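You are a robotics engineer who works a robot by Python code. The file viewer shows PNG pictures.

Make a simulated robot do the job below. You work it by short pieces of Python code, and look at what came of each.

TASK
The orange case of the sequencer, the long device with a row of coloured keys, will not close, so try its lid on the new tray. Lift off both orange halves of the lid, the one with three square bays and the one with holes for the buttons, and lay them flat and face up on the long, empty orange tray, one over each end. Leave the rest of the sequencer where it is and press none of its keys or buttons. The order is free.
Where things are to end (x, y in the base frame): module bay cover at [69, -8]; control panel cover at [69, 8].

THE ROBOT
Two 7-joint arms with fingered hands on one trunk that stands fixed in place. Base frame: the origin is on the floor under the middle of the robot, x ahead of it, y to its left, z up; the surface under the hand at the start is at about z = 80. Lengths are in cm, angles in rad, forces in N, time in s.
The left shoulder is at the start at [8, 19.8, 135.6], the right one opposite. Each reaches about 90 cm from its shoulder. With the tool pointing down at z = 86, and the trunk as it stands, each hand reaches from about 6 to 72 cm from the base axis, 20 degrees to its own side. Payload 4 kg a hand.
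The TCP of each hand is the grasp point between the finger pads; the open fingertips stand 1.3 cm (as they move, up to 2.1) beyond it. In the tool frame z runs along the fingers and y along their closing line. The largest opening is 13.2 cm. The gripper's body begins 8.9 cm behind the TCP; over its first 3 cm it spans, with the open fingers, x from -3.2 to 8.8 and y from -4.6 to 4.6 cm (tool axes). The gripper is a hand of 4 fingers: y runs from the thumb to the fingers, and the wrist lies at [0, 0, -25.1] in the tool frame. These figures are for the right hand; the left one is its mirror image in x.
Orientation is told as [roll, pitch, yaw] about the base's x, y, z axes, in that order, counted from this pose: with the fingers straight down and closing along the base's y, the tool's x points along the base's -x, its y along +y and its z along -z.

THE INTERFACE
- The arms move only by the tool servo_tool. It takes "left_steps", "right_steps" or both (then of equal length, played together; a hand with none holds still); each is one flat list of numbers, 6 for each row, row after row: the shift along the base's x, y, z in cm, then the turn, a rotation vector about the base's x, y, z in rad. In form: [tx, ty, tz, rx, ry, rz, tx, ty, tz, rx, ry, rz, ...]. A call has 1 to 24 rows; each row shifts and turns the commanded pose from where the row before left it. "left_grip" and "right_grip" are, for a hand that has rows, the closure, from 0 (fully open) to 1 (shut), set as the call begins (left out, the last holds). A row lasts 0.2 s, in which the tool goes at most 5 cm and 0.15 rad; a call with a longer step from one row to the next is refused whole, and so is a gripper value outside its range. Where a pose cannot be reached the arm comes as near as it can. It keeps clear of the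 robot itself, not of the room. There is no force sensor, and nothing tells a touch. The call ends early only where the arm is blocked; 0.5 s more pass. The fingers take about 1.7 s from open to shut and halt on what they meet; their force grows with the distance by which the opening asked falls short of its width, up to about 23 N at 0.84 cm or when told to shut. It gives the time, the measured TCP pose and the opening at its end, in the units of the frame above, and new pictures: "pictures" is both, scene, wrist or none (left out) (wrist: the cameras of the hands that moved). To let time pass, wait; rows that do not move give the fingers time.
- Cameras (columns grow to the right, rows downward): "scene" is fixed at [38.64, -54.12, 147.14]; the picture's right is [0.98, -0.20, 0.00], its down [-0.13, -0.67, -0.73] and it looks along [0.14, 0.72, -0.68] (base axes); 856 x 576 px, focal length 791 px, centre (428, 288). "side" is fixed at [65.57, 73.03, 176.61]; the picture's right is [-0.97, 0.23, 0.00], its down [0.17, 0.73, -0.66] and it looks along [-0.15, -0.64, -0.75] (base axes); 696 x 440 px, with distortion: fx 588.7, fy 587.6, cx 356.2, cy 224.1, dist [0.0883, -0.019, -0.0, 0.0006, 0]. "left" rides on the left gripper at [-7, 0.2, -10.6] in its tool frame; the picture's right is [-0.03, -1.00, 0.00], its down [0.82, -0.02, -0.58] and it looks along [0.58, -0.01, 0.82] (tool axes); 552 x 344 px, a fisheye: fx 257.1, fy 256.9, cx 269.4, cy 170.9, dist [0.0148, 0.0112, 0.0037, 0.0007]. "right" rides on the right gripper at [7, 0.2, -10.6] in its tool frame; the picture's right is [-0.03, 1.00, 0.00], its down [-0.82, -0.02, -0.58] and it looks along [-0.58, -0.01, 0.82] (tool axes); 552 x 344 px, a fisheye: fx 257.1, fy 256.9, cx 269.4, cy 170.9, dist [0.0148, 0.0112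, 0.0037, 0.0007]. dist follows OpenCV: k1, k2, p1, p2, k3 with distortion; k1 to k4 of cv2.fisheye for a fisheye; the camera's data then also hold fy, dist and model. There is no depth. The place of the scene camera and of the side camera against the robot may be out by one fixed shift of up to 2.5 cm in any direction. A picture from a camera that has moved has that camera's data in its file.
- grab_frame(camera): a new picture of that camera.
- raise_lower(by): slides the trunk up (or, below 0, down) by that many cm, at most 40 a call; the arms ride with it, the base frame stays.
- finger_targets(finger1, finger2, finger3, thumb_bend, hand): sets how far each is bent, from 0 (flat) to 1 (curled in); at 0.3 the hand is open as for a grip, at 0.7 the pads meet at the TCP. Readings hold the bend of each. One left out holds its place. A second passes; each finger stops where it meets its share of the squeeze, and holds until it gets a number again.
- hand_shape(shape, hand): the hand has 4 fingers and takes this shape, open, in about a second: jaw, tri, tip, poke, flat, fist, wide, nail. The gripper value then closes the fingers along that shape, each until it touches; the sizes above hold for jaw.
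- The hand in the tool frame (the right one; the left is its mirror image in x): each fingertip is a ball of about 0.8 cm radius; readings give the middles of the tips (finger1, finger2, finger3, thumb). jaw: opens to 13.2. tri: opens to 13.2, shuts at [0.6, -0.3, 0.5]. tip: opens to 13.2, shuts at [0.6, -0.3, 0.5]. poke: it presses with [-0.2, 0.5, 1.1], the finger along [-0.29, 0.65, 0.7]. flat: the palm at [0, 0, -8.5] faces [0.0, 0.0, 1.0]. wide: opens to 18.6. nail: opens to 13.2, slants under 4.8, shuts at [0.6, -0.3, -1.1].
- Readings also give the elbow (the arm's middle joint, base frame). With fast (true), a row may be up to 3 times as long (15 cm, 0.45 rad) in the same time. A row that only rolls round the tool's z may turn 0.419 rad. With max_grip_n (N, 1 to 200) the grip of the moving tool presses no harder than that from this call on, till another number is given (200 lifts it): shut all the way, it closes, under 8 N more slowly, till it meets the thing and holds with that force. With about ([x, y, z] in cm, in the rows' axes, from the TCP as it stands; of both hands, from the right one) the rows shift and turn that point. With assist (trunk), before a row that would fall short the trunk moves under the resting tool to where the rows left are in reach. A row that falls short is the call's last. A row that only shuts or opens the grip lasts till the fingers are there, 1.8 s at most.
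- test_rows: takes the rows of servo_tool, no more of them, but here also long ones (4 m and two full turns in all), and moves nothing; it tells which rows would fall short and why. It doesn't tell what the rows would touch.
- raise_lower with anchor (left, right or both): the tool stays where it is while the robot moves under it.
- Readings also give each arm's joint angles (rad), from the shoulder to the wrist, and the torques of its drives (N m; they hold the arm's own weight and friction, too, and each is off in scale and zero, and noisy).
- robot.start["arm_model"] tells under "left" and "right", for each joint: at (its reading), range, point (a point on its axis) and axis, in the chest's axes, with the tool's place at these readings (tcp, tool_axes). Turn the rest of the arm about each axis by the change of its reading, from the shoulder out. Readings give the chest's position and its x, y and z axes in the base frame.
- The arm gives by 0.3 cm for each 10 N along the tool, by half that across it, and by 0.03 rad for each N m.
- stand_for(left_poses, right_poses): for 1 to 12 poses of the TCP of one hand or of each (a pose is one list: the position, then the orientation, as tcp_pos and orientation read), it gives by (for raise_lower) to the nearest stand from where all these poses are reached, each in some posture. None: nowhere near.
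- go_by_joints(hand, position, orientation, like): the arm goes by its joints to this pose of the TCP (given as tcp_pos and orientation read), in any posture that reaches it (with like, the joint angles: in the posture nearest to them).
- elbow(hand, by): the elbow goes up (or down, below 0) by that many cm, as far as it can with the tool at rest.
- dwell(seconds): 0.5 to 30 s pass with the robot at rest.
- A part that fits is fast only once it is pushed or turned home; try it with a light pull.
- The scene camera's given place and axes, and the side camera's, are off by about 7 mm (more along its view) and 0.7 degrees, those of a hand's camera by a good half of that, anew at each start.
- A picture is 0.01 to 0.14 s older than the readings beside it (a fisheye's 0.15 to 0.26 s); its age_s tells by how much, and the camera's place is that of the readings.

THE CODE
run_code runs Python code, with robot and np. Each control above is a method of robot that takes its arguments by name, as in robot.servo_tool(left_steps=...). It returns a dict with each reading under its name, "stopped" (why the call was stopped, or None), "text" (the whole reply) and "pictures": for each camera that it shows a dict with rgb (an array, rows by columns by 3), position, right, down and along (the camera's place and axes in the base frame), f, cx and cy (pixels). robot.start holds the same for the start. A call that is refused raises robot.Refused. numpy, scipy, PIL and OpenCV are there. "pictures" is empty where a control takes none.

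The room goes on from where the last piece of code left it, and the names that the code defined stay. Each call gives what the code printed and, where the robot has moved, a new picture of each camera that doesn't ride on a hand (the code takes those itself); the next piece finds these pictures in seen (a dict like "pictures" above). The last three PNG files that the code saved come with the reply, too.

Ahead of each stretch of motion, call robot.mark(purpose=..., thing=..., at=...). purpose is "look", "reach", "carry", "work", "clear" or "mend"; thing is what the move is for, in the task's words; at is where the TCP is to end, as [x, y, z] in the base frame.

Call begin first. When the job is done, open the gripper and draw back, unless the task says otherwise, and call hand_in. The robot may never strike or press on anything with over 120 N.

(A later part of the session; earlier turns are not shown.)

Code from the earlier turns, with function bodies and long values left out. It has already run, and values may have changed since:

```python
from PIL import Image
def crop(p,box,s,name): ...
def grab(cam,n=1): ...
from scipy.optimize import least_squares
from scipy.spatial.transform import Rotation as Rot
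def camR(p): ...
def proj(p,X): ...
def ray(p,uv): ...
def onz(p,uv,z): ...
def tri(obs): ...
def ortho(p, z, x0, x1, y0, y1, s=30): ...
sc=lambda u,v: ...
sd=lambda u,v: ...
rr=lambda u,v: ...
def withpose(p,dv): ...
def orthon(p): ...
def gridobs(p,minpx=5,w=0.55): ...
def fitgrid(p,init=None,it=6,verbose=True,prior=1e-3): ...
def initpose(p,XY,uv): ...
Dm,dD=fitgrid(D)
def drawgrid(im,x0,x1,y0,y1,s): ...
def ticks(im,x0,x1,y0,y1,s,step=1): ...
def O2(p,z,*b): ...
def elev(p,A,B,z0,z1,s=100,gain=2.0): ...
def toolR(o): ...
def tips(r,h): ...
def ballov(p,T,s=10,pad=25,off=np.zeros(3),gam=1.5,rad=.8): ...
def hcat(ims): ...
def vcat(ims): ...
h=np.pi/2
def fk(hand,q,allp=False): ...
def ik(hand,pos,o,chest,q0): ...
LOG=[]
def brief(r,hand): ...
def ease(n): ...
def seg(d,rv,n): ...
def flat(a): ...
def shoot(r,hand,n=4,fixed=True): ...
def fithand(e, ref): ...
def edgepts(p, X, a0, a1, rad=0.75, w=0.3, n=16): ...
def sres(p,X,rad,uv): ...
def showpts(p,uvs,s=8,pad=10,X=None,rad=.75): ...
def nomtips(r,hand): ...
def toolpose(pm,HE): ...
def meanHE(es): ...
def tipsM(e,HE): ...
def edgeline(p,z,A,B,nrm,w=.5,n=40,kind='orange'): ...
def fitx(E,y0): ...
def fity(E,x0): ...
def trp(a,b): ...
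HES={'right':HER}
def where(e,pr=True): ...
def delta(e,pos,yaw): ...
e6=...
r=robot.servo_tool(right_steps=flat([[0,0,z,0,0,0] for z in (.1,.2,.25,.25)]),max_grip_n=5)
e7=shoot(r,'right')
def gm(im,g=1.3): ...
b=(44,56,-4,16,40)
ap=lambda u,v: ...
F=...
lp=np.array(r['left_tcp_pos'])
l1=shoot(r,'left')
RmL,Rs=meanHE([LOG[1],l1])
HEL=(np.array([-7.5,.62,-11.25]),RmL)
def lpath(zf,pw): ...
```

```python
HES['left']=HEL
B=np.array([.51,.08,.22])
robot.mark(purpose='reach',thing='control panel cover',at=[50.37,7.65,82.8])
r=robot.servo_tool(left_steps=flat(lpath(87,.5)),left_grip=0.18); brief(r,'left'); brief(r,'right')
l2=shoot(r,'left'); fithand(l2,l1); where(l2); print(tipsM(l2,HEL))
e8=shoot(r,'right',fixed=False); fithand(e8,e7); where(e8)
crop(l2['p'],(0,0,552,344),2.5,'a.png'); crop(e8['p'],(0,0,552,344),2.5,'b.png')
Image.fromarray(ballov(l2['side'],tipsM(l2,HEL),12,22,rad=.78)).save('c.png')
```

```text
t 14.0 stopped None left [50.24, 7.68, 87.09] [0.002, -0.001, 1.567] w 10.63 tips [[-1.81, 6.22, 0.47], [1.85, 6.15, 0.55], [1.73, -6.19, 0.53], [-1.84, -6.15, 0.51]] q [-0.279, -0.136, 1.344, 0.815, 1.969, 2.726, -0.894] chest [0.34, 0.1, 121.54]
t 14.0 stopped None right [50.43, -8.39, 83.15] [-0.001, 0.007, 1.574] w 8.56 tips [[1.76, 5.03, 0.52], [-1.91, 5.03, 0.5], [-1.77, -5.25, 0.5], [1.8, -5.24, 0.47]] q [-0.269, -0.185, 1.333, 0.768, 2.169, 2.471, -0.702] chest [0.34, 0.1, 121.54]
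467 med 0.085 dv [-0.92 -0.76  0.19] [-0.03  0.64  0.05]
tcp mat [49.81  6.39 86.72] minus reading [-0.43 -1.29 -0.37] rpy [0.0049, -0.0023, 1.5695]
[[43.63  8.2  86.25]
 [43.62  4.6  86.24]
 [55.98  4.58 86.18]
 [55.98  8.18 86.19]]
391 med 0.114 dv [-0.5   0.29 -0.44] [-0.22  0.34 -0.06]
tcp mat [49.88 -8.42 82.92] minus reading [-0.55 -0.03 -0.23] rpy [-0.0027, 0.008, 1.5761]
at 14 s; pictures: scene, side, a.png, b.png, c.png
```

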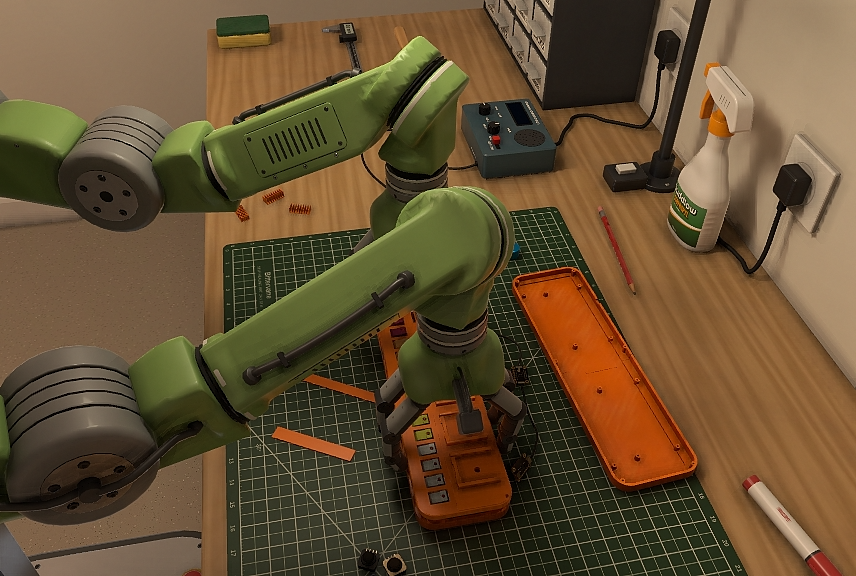

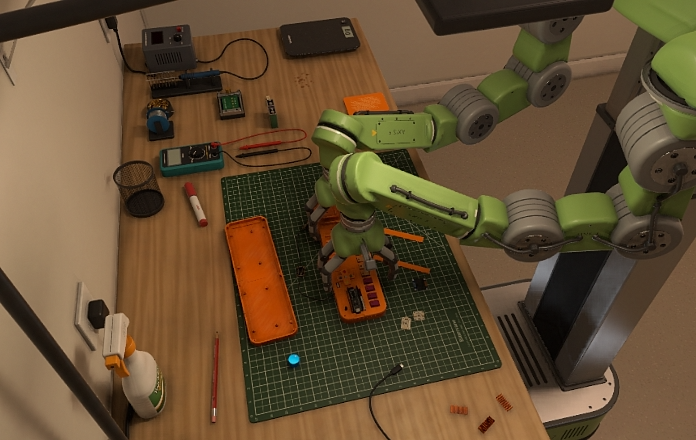

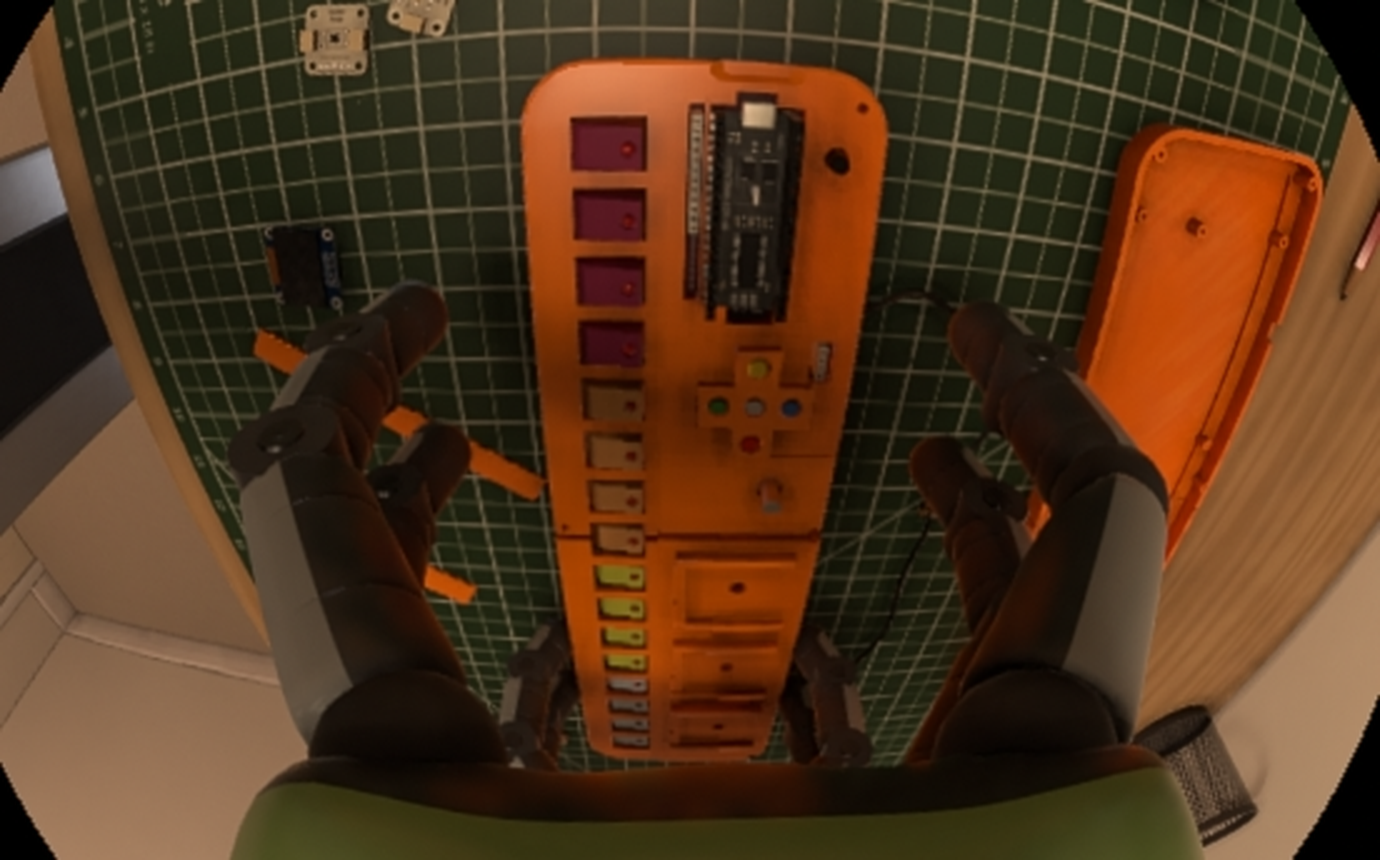

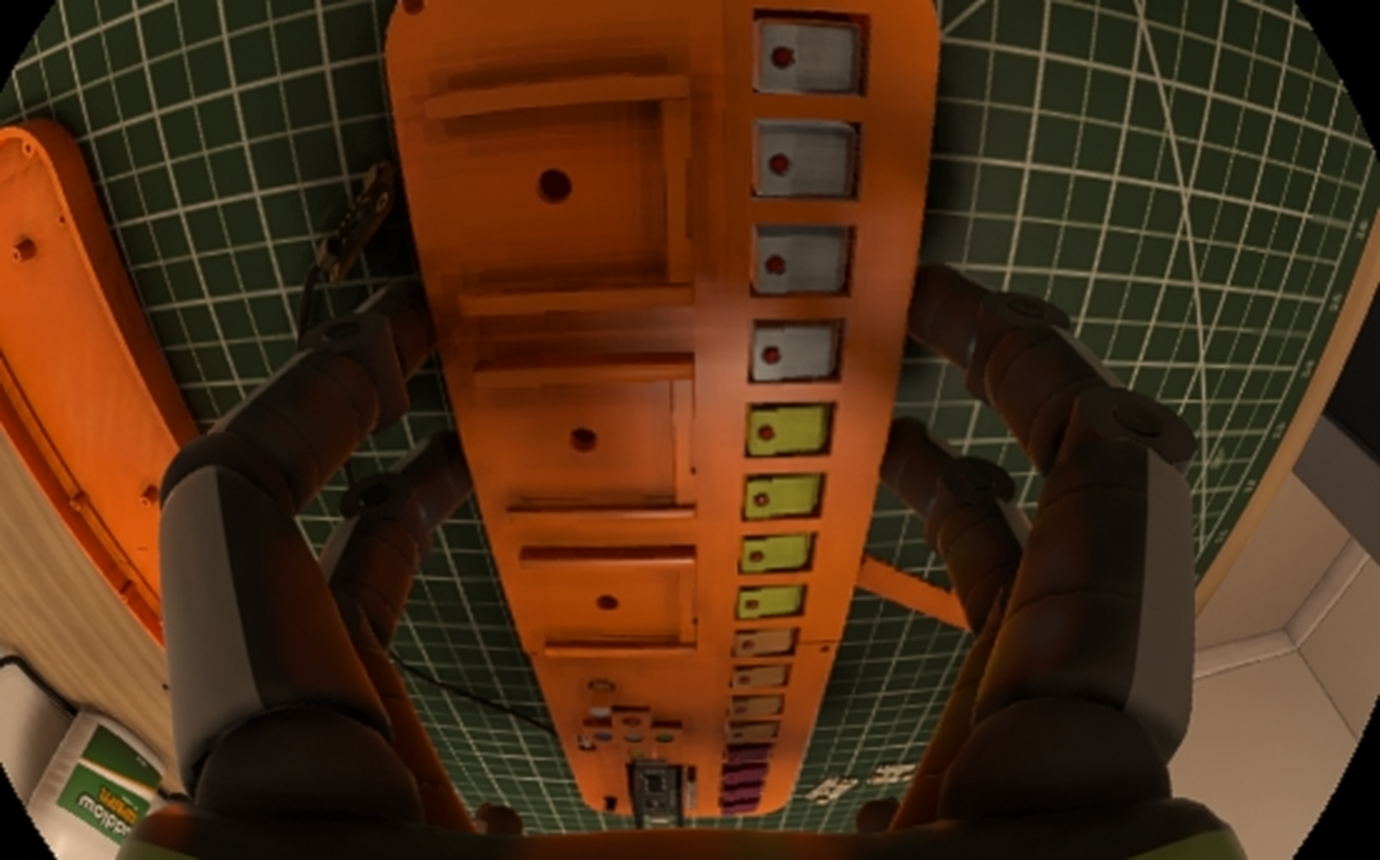

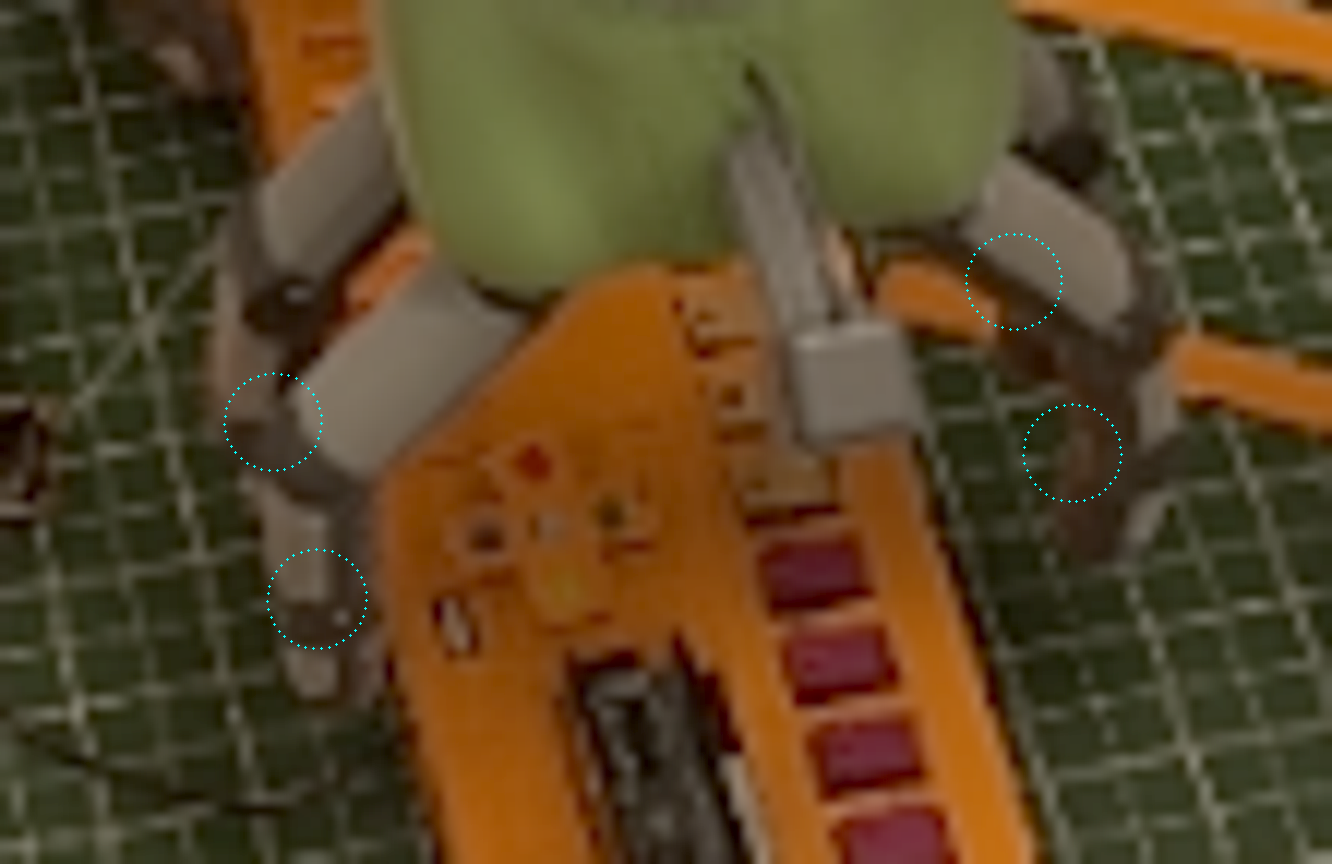

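```python
def fithand2(e):
    hd=e['hand'];HE=HES[hd];p=orthon(e['p']);Rt=toolR(e['r'][hd+'_orientation'])
    pos=np.array(e['r'][hd+'_tcp_pos'])-B+Rt@HE[0]; Rc=HE[1]@Rt.T
    init=np.r_[pos-p['position'],Rot.from_matrix(Rc.T@camR(p)).as_rotvec()]
    e['pm'],e['dv']=fitgrid(p,init,it=5); return e['pm']
fithand2(l2); where(l2); print(tipsM(l2,HEL))
b=(44,58,-4,16,60)
Image.fromarray(O2(l2['pm'],82.4,*b)).save('a.png')
Image.fromarray(vcat([ballov(l2['pm'],tipsM(l2,HEL),4,25,rad=.78),ballov(l2['side'],tipsM(l2,HEL),12,12,rad=.78)])).save('b.png')
l2['p2']=grab('left',10)
Image.fromarray(gm(crop(l2['p2'],(215,170,340,250),12,'t.jpg'),1.5)).save('c.png')
```

```text
467 med 0.085 dv [-0.92  0.51  0.19] [-0.03  0.64  0.05]
tcp mat [49.81  7.66 86.72] minus reading [-0.43 -0.02 -0.37] rpy [0.0049, -0.0023, 1.5695]
[[43.63  9.47 86.25]
 [43.62  5.87 86.24]
 [55.98  5.85 86.18]
 [55.98  9.45 86.19]]
at 14 s; pictures: a.png, b.png, c.png
```

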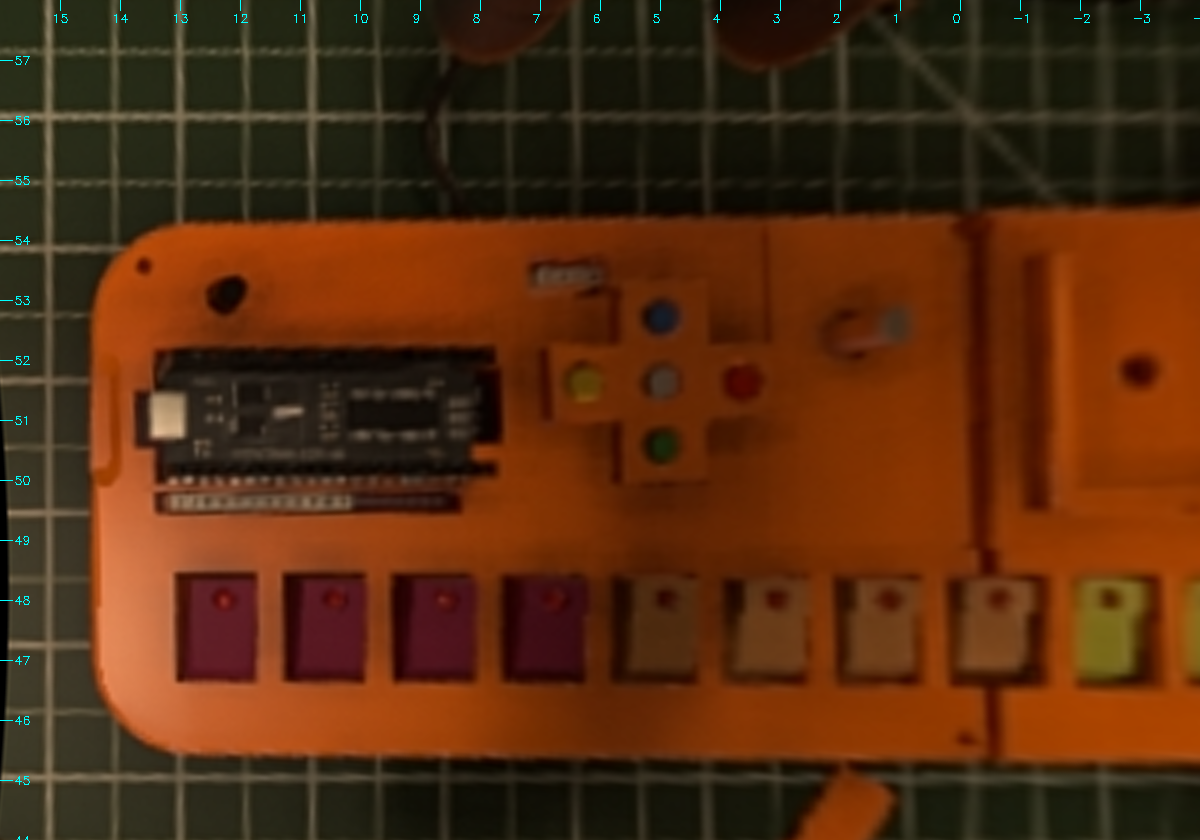

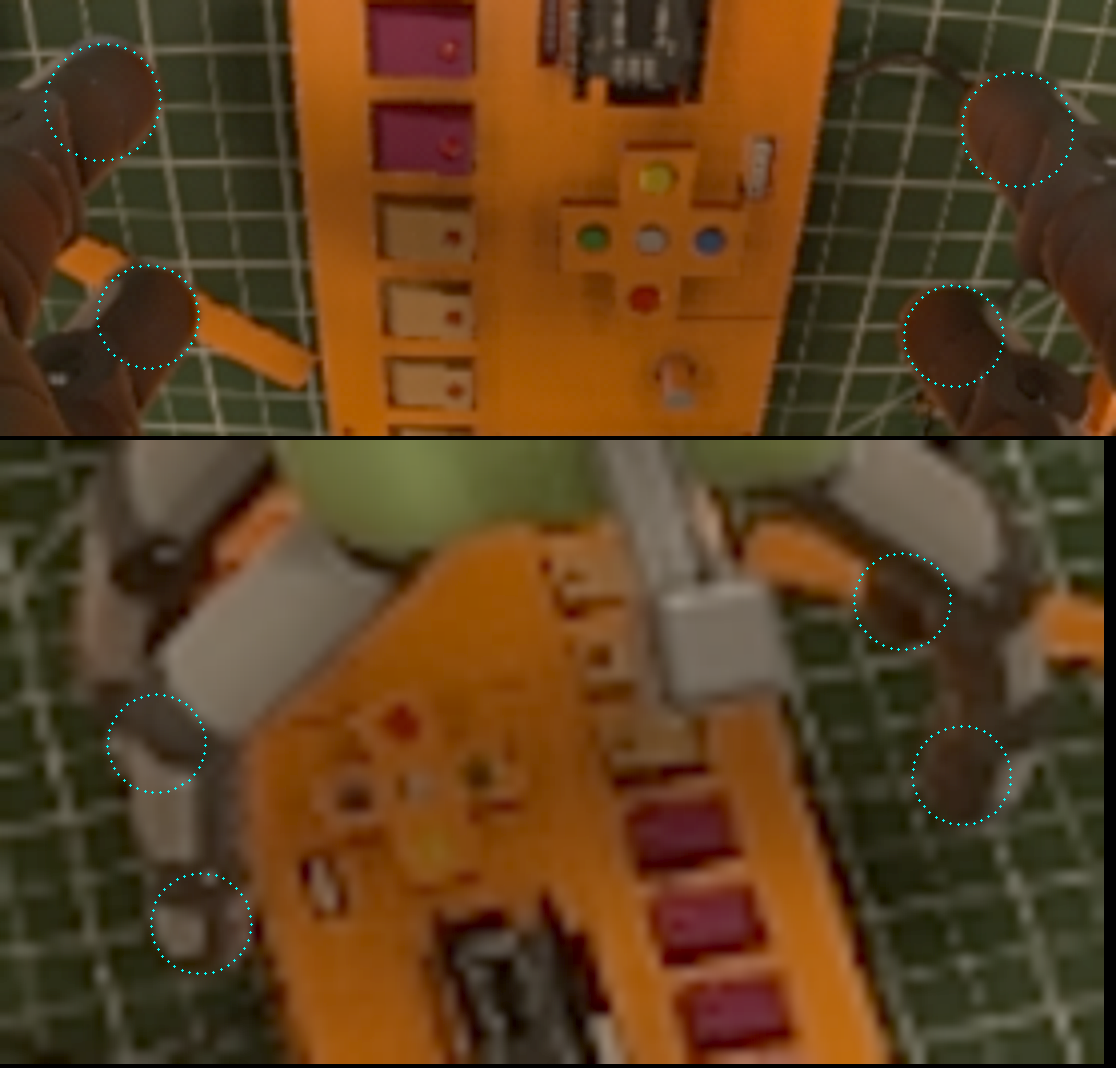

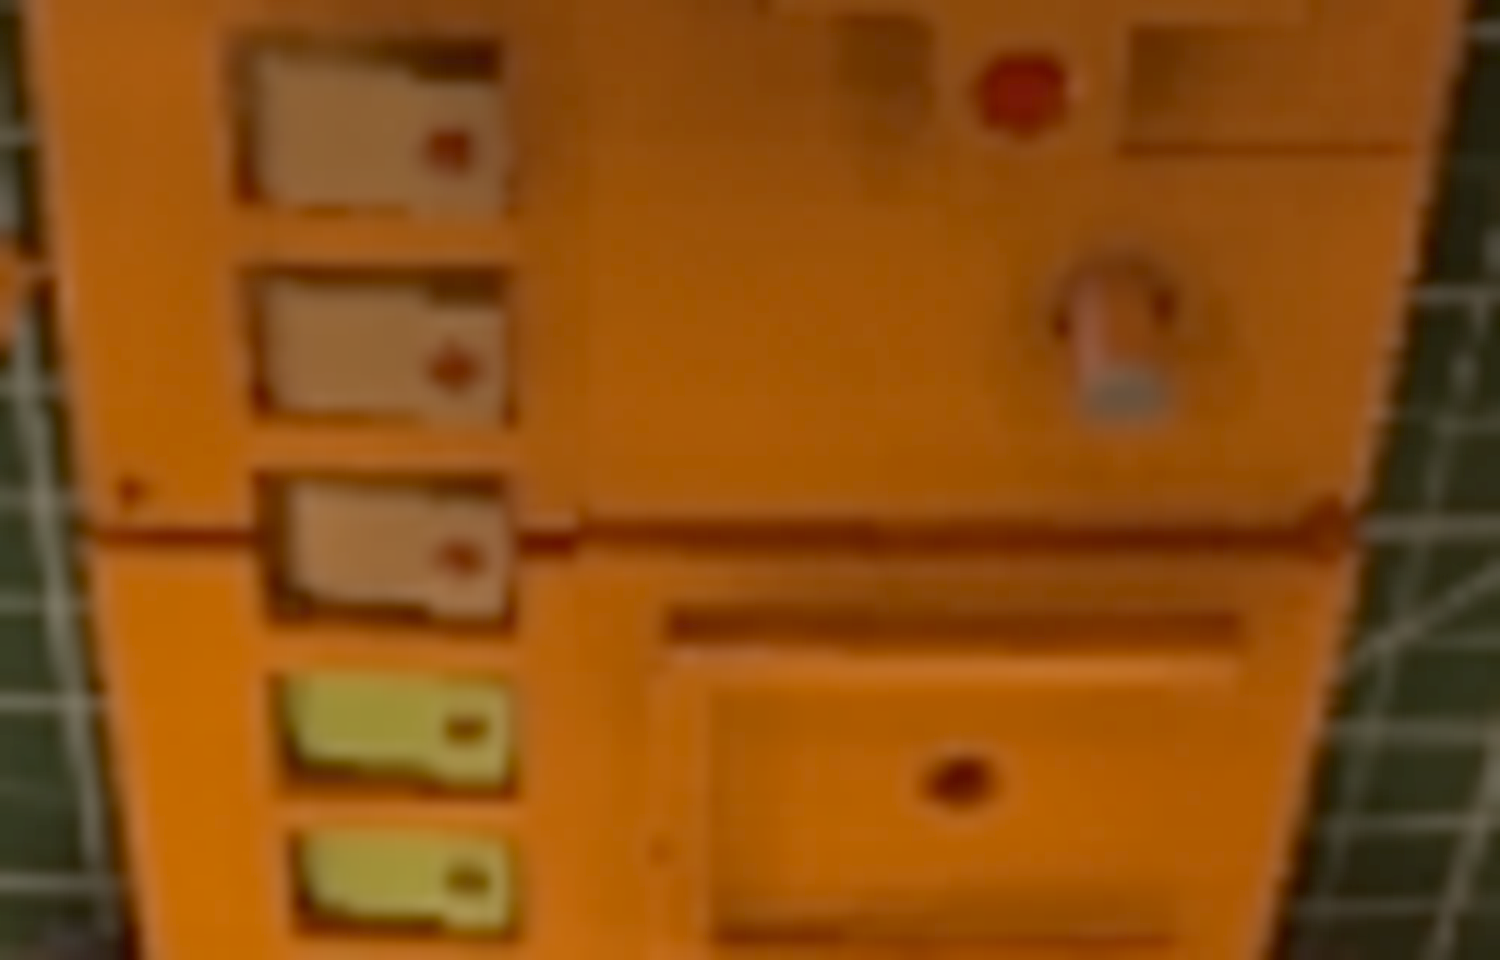

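```python
T=tipsM(l2,HEL)
spec=[(l2,'pm',0,-110,60),(l2,'pm',1,-90,60),(l2,'pm',2,130,280),(l2,'pm',3,130,280),(LOG[1],'pm',0,-110,30),(LOG[1],'pm',1,-100,20),(LOG[1],'pm',2,150,280),(LOG[1],'pm',3,160,280)]
H=HEL
for it in range(2):
    ob=[(e,k,i,edgepts(e[k],tipsM(e,H)[i],a0,a1,rad=.77,w=.18)) for e,k,i,a0,a1 in spec]
    f=lambda x:np.concatenate([sres(e[k],tipsM(e,(x[:3],RmL))[i],x[3],uv) for e,k,i,uv in ob])
    q=least_squares(f,np.r_[H[0],.77],loss='soft_l1',f_scale=.04); H=(q.x[:3],RmL); print(q.x,np.median(np.abs(q.fun)))
if np.abs(H[0]-HEL[0]).max()<.25:
    HEL=((H[0]+HEL[0])/2,RmL); HES['left']=HEL
where(l2)
d,rv=delta(l2,[49.86,7.55,82.55],h); print(d,rv)
rows=np.array([np.r_[d[:2]*a,d[2]*b,rv*a*.5] for a,b in((.5,.22),(.5,.33),(0,.27),(0,.13),(0,.05))])
r=robot.servo_tool(left_steps=flat(rows)); brief(r,'left'); brief(r,'right')
l3=shoot(r,'left'); fithand2(l3); where(l3); print(tipsM(l3,HEL))
e9=shoot(r,'right',fixed=False); fithand2(e9); where(e9)
crop(l3['p'],(0,0,552,344),2.5,'a.png')
Image.fromarray(ballov(e9['pm'],tipsM(l3,HEL),6,25,rad=.78)).save('b.png')
```

```text
[ -7.49   0.6  -11.17   0.83] 0.027088846632397245
[ -7.49   0.6  -11.19   0.82] 0.025101555731148528
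tcp mat [49.8   7.67 86.75] minus reading [-0.44 -0.01 -0.34] rpy [0.0049, -0.0023, 1.5695]
[ 0.06 -0.12 -4.2 ] [-0. -0.  0.]
t 15.4 stopped None left [50.23, 7.5, 82.87] [-0.002, 0.001, 1.57] w 10.63 tips [[-1.81, 6.22, 0.47], [1.85, 6.15, 0.55], [1.73, -6.19, 0.53], [-1.84, -6.15, 0.51]] q [-0.283, -0.117, 1.147, 0.948, 2.079, 2.597, -0.78] chest [0.34, 0.1, 121.54]
t 15.4 stopped None right [50.43, -8.39, 83.14] [-0.001, 0.007, 1.574] w 8.56 tips [[1.76, 5.03, 0.52], [-1.91, 5.03, 0.5], [-1.77, -5.25, 0.5], [1.8, -5.24, 0.47]] q [-0.269, -0.185, 1.333, 0.768, 2.169, 2.471, -0.702] chest [0.34, 0.1, 121.54]
357 med 0.09 dv [-0.92  0.55  0.42] [ 0.04  0.59 -0.02]
tcp mat [49.8   7.56 82.71] minus reading [-0.43  0.06 -0.16] rpy [-0.0012, -0.0018, 1.5692]
[[43.63  9.37 82.2 ]
 [43.62  5.77 82.19]
 [55.97  5.75 82.21]
 [55.98  9.35 82.22]]
327 med 0.099 dv [-0.49  0.29 -0.43] [-0.22  0.32 -0.07]
tcp mat [49.88 -8.42 82.93] minus reading [-0.55 -0.03 -0.21] rpy [-0.003, 0.008, 1.5757]
at 15 s; pictures: scene, side, a.png, b.png
```

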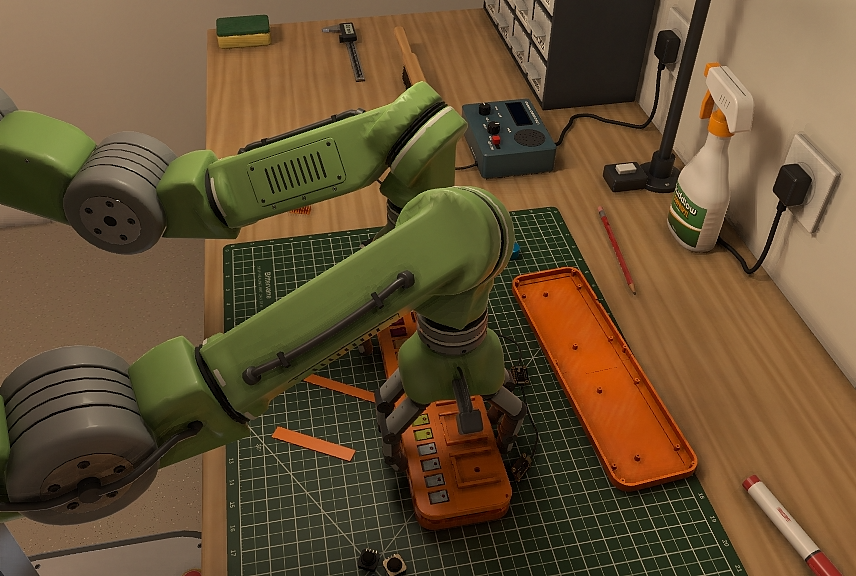

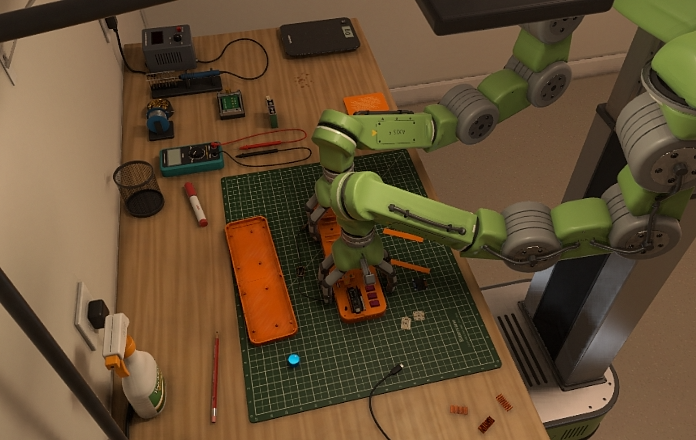

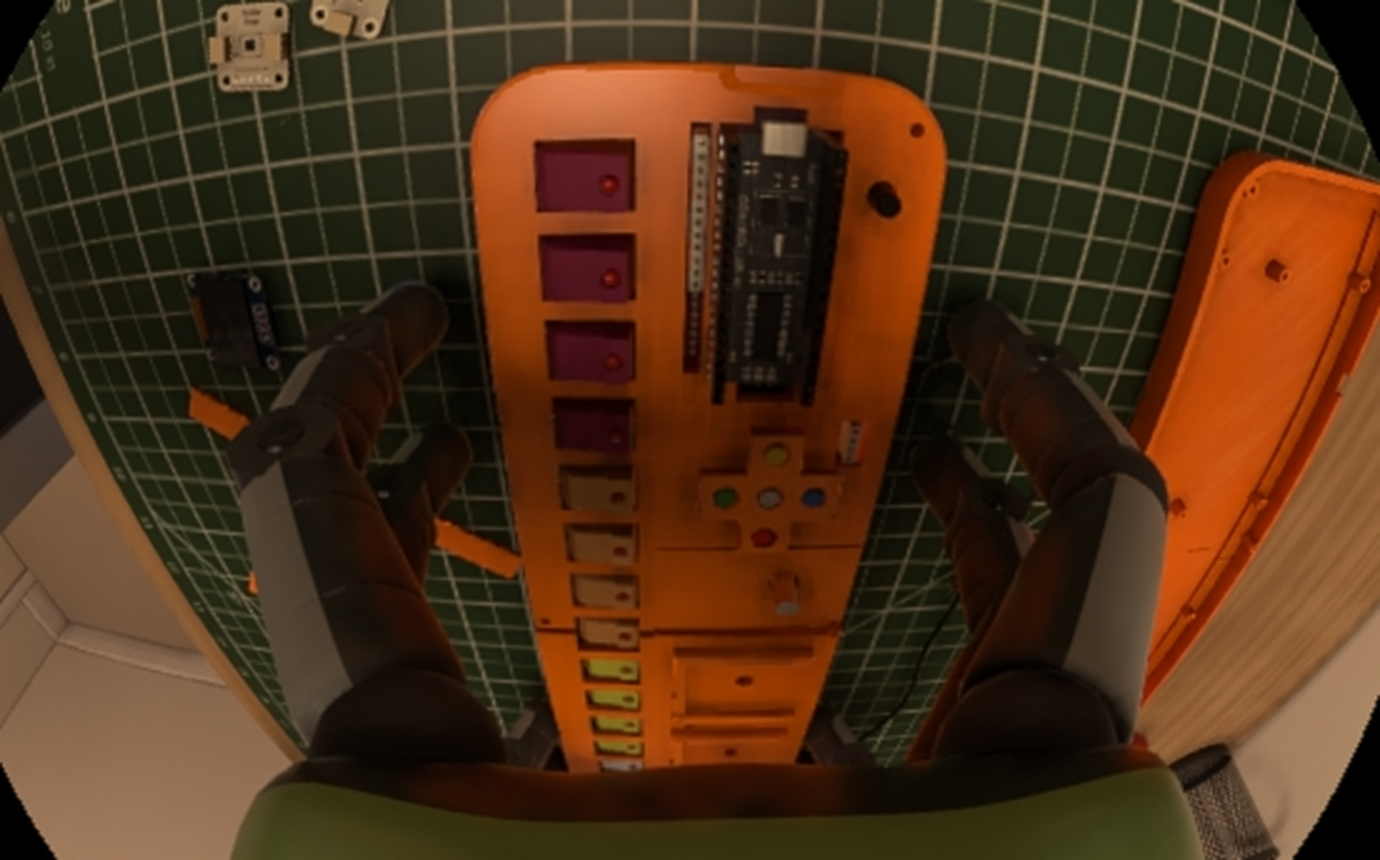

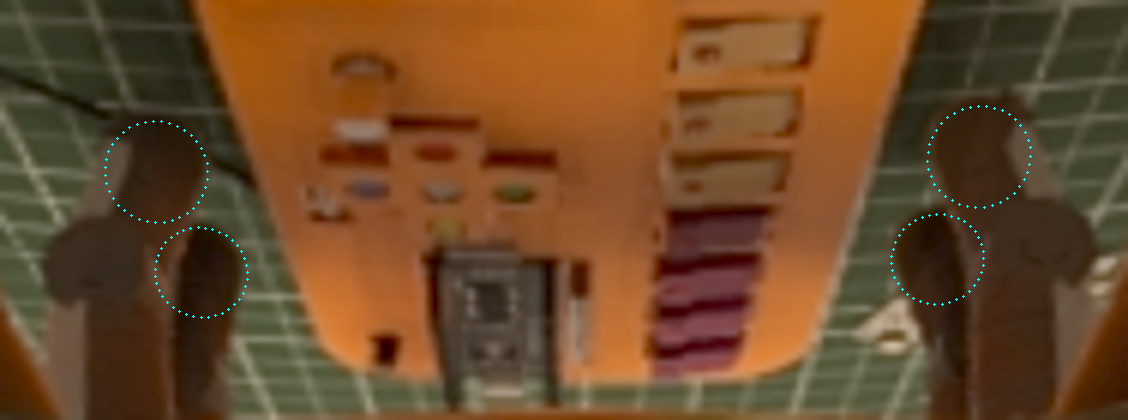

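```python
r=robot.servo_tool(left_steps=[0.05,0,-0.16,0,0,0]); brief(r,'left')
l4=shoot(r,'left'); fithand2(l4); where(l4); T=tipsM(l4,HEL); print(T)
if 81.85<T[:,2].mean()<82.13:
    r=robot.servo_tool(left_steps=[0]*6,left_grip=1.0,max_grip_n=6); brief(r,'left'); brief(r,'right')
    l5=shoot(r,'left'); fithand2(l5); where(l5); print(tipsM(l5,HEL))
    e10=shoot(r,'right',fixed=False); fithand2(e10); where(e10)
    crop(l5['p'],(0,0,552,344),2.5,'a.png')
    Image.fromarray(ballov(e10['pm'],tipsM(l5,HEL),7,35,rad=.78)).save('b.png')
```

```text
t 15.9 stopped None left [50.34, 7.57, 82.77] [-0.004, 0.001, 1.569] w 10.63 tips [[-1.81, 6.22, 0.47], [1.85, 6.15, 0.55], [1.73, -6.19, 0.53], [-1.84, -6.15, 0.51]] q [-0.283, -0.117, 1.143, 0.949, 2.08, 2.595, -0.778] chest [0.34, 0.1, 121.54]
356 med 0.087 dv [-0.82  0.46  0.52] [ 0.06  0.58 -0.14]
tcp mat [49.82  7.54 82.65] minus reading [-0.52 -0.03 -0.12] rpy [-0.0021, -0.0011, 1.5692]
[[43.64  9.35 82.14]
 [43.64  5.75 82.13]
 [55.99  5.73 82.16]
 [56.    9.33 82.16]]
at 16 s; pictures: scene, side
```

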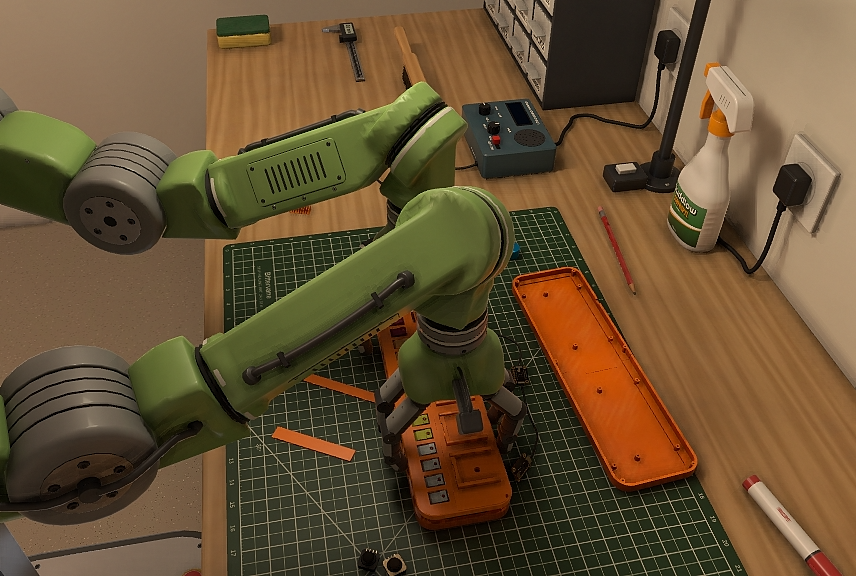

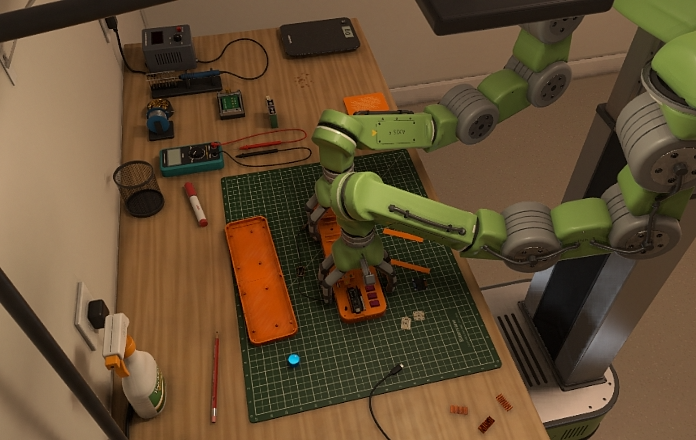

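```python
r=robot.servo_tool(left_steps=[0.02,0,-0.17,0,0,0]); brief(r,'left')
l4=shoot(r,'left'); fithand2(l4); where(l4); T=tipsM(l4,HEL); print(T)
if 81.8<T[:,2].mean()<82.11:
    r=robot.servo_tool(left_steps=[0]*6,left_grip=1.0,max_grip_n=6); brief(r,'left'); brief(r,'right')
    l5=shoot(r,'left'); fithand2(l5); where(l5); print(tipsM(l5,HEL))
    e10=shoot(r,'right',fixed=False); fithand2(e10); where(e10)
    crop(l5['p'],(0,0,552,344),2.5,'a.png')
    Image.fromarray(ballov(e10['pm'],tipsM(l5,HEL),7,35,rad=.78)).save('b.png')
```

```text
t 16.4 stopped None left [50.36, 7.43, 82.58] [-0.004, 0.001, 1.569] w 10.63 tips [[-1.81, 6.22, 0.47], [1.85, 6.15, 0.55], [1.73, -6.19, 0.53], [-1.84, -6.15, 0.51]] q [-0.283, -0.11, 1.133, 0.951, 2.087, 2.587, -0.773] chest [0.34, 0.1, 121.54]
355 med 0.094 dv [-1.11  0.54  0.64] [0.03 0.49 0.02]
tcp mat [49.82  7.55 82.56] minus reading [-0.54  0.12 -0.02] rpy [-0.0021, -0.0012, 1.569]
[[43.65  9.36 82.05]
 [43.64  5.76 82.04]
 [55.99  5.74 82.07]
 [56.    9.34 82.07]]
t 17.9 stopped None left [50.34, 7.44, 82.57] [-0.004, 0.001, 1.569] w 8.64 tips [[-1.84, 5.06, 0.44], [1.79, 5.06, 0.56], [1.78, -5.12, 0.47], [-1.73, -5.2, 0.52]] q [-0.283, -0.11, 1.133, 0.951, 2.086, 2.587, -0.773] chest [0.34, 0.1, 121.54]
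t 17.9 stopped None right [50.44, -8.39, 83.15] [0.0, 0.007, 1.574] w 8.56 tips [[1.76, 5.03, 0.52], [-1.91, 5.03, 0.5], [-1.77, -5.25, 0.5], [1.8, -5.24, 0.47]] q [-0.269, -0.185, 1.333, 0.768, 2.169, 2.471, -0.702] chest [0.34, 0.1, 121.54]
340 med 0.097 dv [-1.01  0.54  0.48] [0.01 0.49 0.  ]
tcp mat [49.91  7.55 82.39] minus reading [-0.43  0.11 -0.18] rpy [-0.0022, -0.0011, 1.569]
[[44.8   9.36 81.88]
 [44.79  5.76 81.88]
 [55.01  5.74 81.9 ]
 [55.02  9.34 81.9 ]]
331 med 0.104 dv [-0.5   0.29 -0.43] [-0.23  0.32 -0.07]
tcp mat [49.88 -8.42 82.93] minus reading [-0.56 -0.03 -0.22] rpy [-0.0029, 0.0077, 1.5758]
at 18 s; pictures: scene, side, a.png, b.png
```

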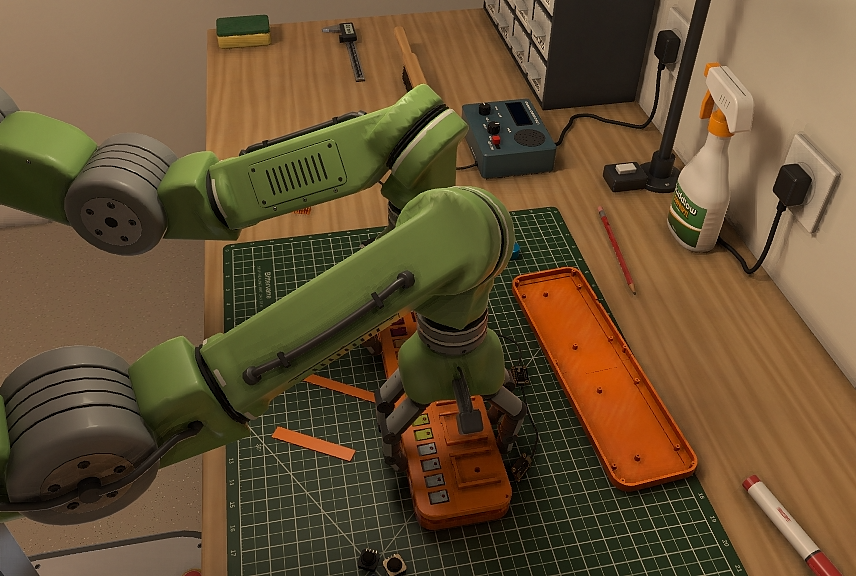

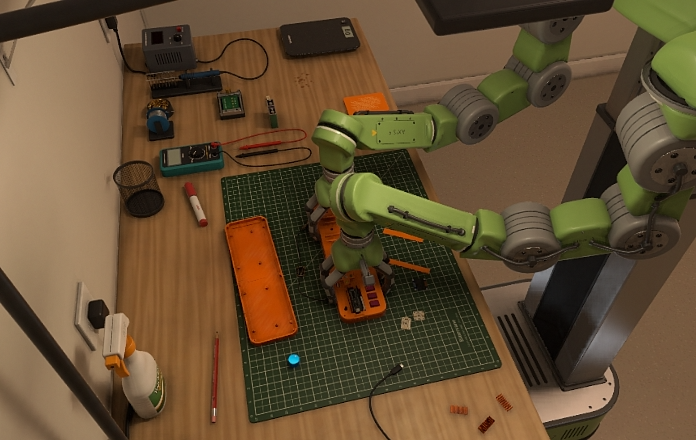

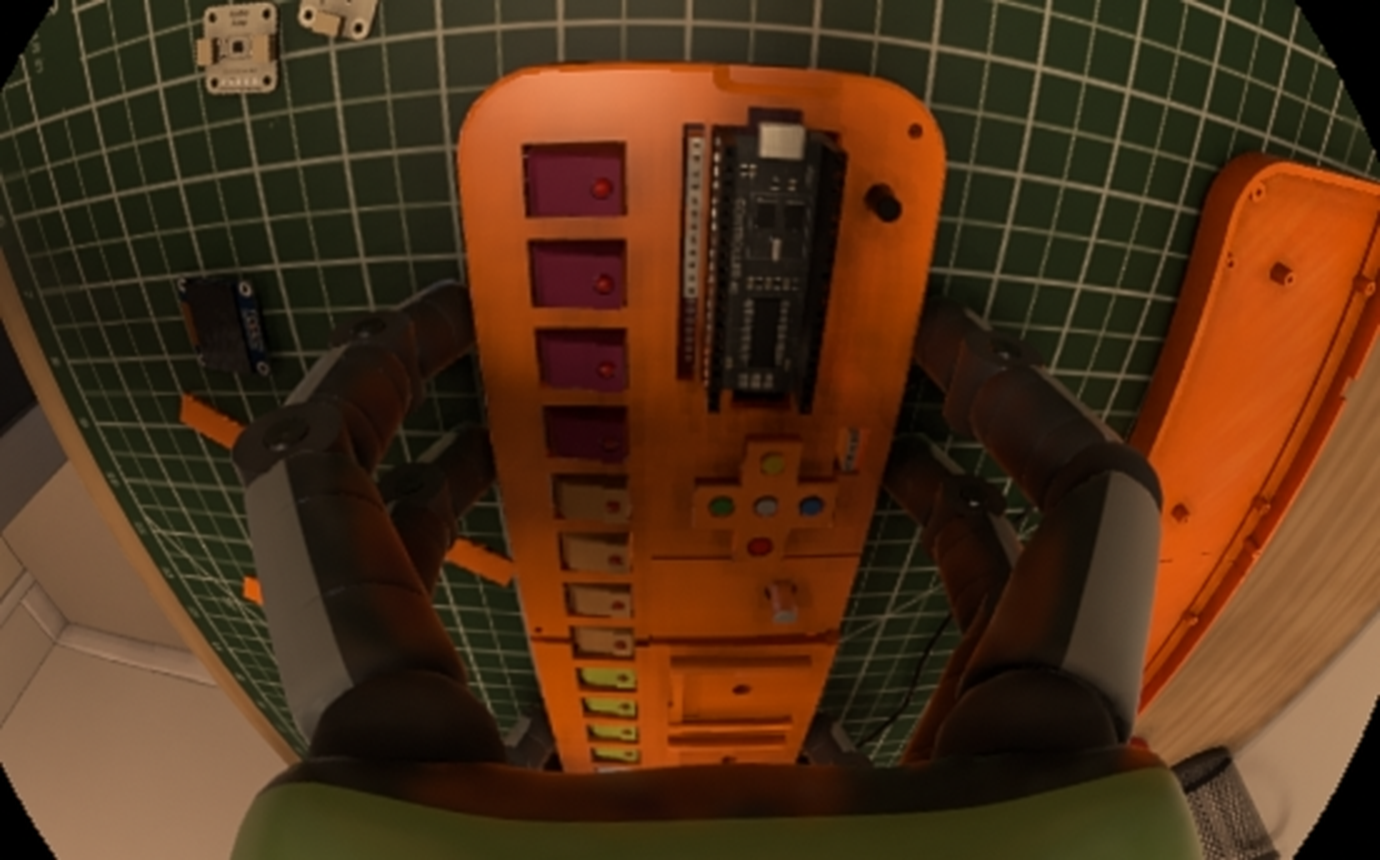

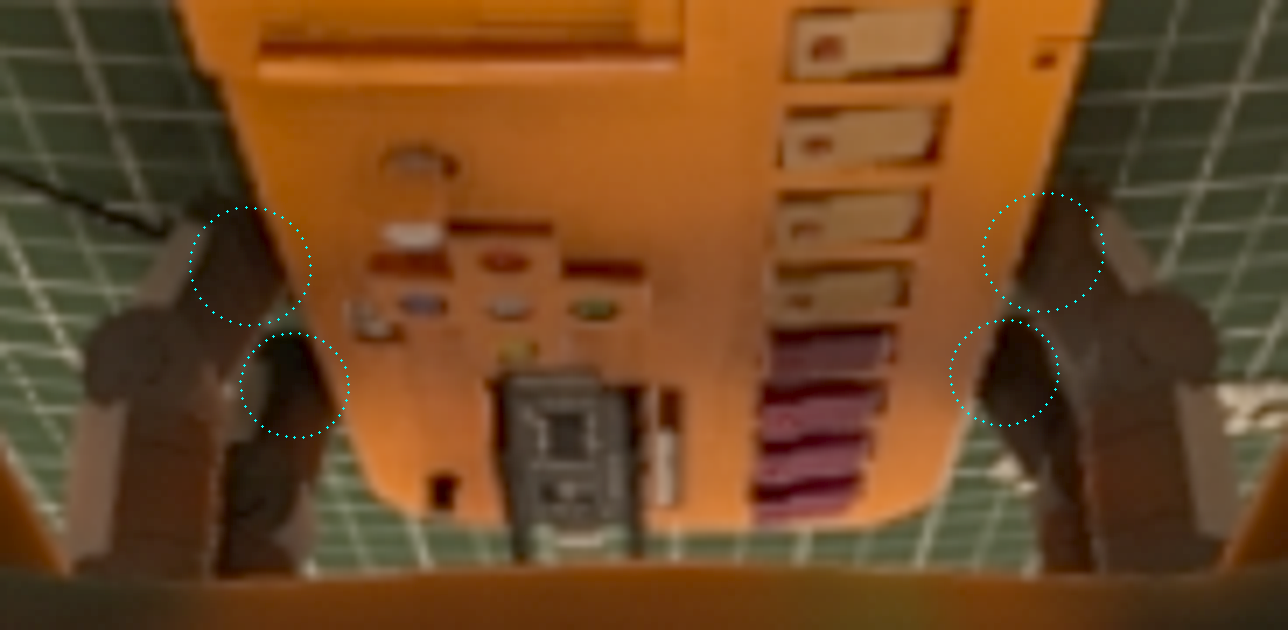

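```python
robot.mark(purpose='carry',thing='control panel cover and module bay cover',at=[68.1,8.1,82.6])
Lr=np.array([[0,0,z,.026*a,-.014*a,0] for z,a in ((.2,.25),(.3,.4),(.35,.35),(.35,0),(.25,0),(0,0))])
Rr=np.array([[0,0,z,0,0,0] for z in (.0,.15,.3,.35,.25,0)])
r=robot.servo_tool(left_steps=flat(Lr),right_steps=flat(Rr)); brief(r,'left'); brief(r,'right')
l6=shoot(r,'left'); fithand2(l6); where(l6)
e11=shoot(r,'right',fixed=False); fithand2(e11); where(e11)
crop(l6['p'],(0,0,552,344),2.5,'a.png'); crop(e11['p'],(0,0,552,344),2.5,'b.png')
Image.fromarray(hcat([gm(crop(x['side'],(305,250,410,335),7,'t.jpg')) for x in (l5,l6)])).save('c.png')
```

```text
t 19.5 stopped None left [50.37, 7.5, 83.85] [-0.02, -0.027, 1.57] w 8.45 tips [[-1.71, 5.01, 0.51], [1.78, 5.02, 0.56], [1.78, -5.12, 0.47], [-1.78, -5.01, 0.55]] q [-0.3, -0.127, 1.194, 0.93, 2.025, 2.621, -0.798] chest [0.34, 0.1, 121.54]
t 19.5 stopped None right [50.34, -8.55, 84.29] [0.0, 0.007, 1.574] w 8.56 tips [[1.76, 5.03, 0.52], [-1.91, 5.03, 0.5], [-1.77, -5.25, 0.5], [1.8, -5.24, 0.47]] q [-0.269, -0.187, 1.372, 0.75, 2.145, 2.505, -0.728] chest [0.34, 0.1, 121.54]
363 med 0.089 dv [-1.14  0.51  0.51] [-0.13  0.53  0.11]
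tcp mat [49.88  7.53 83.83] minus reading [-0.49  0.03 -0.02] rpy [-0.0184, -0.0273, 1.5691]
349 med 0.089 dv [-0.49  0.18 -0.43] [-0.18  0.26 -0.16]
tcp mat [49.85 -8.44 84.  ] minus reading [-0.49  0.11 -0.29] rpy [-0.0032, 0.0075, 1.576]
at 20 s; pictures: scene, side, a.png, b.png, c.png
```

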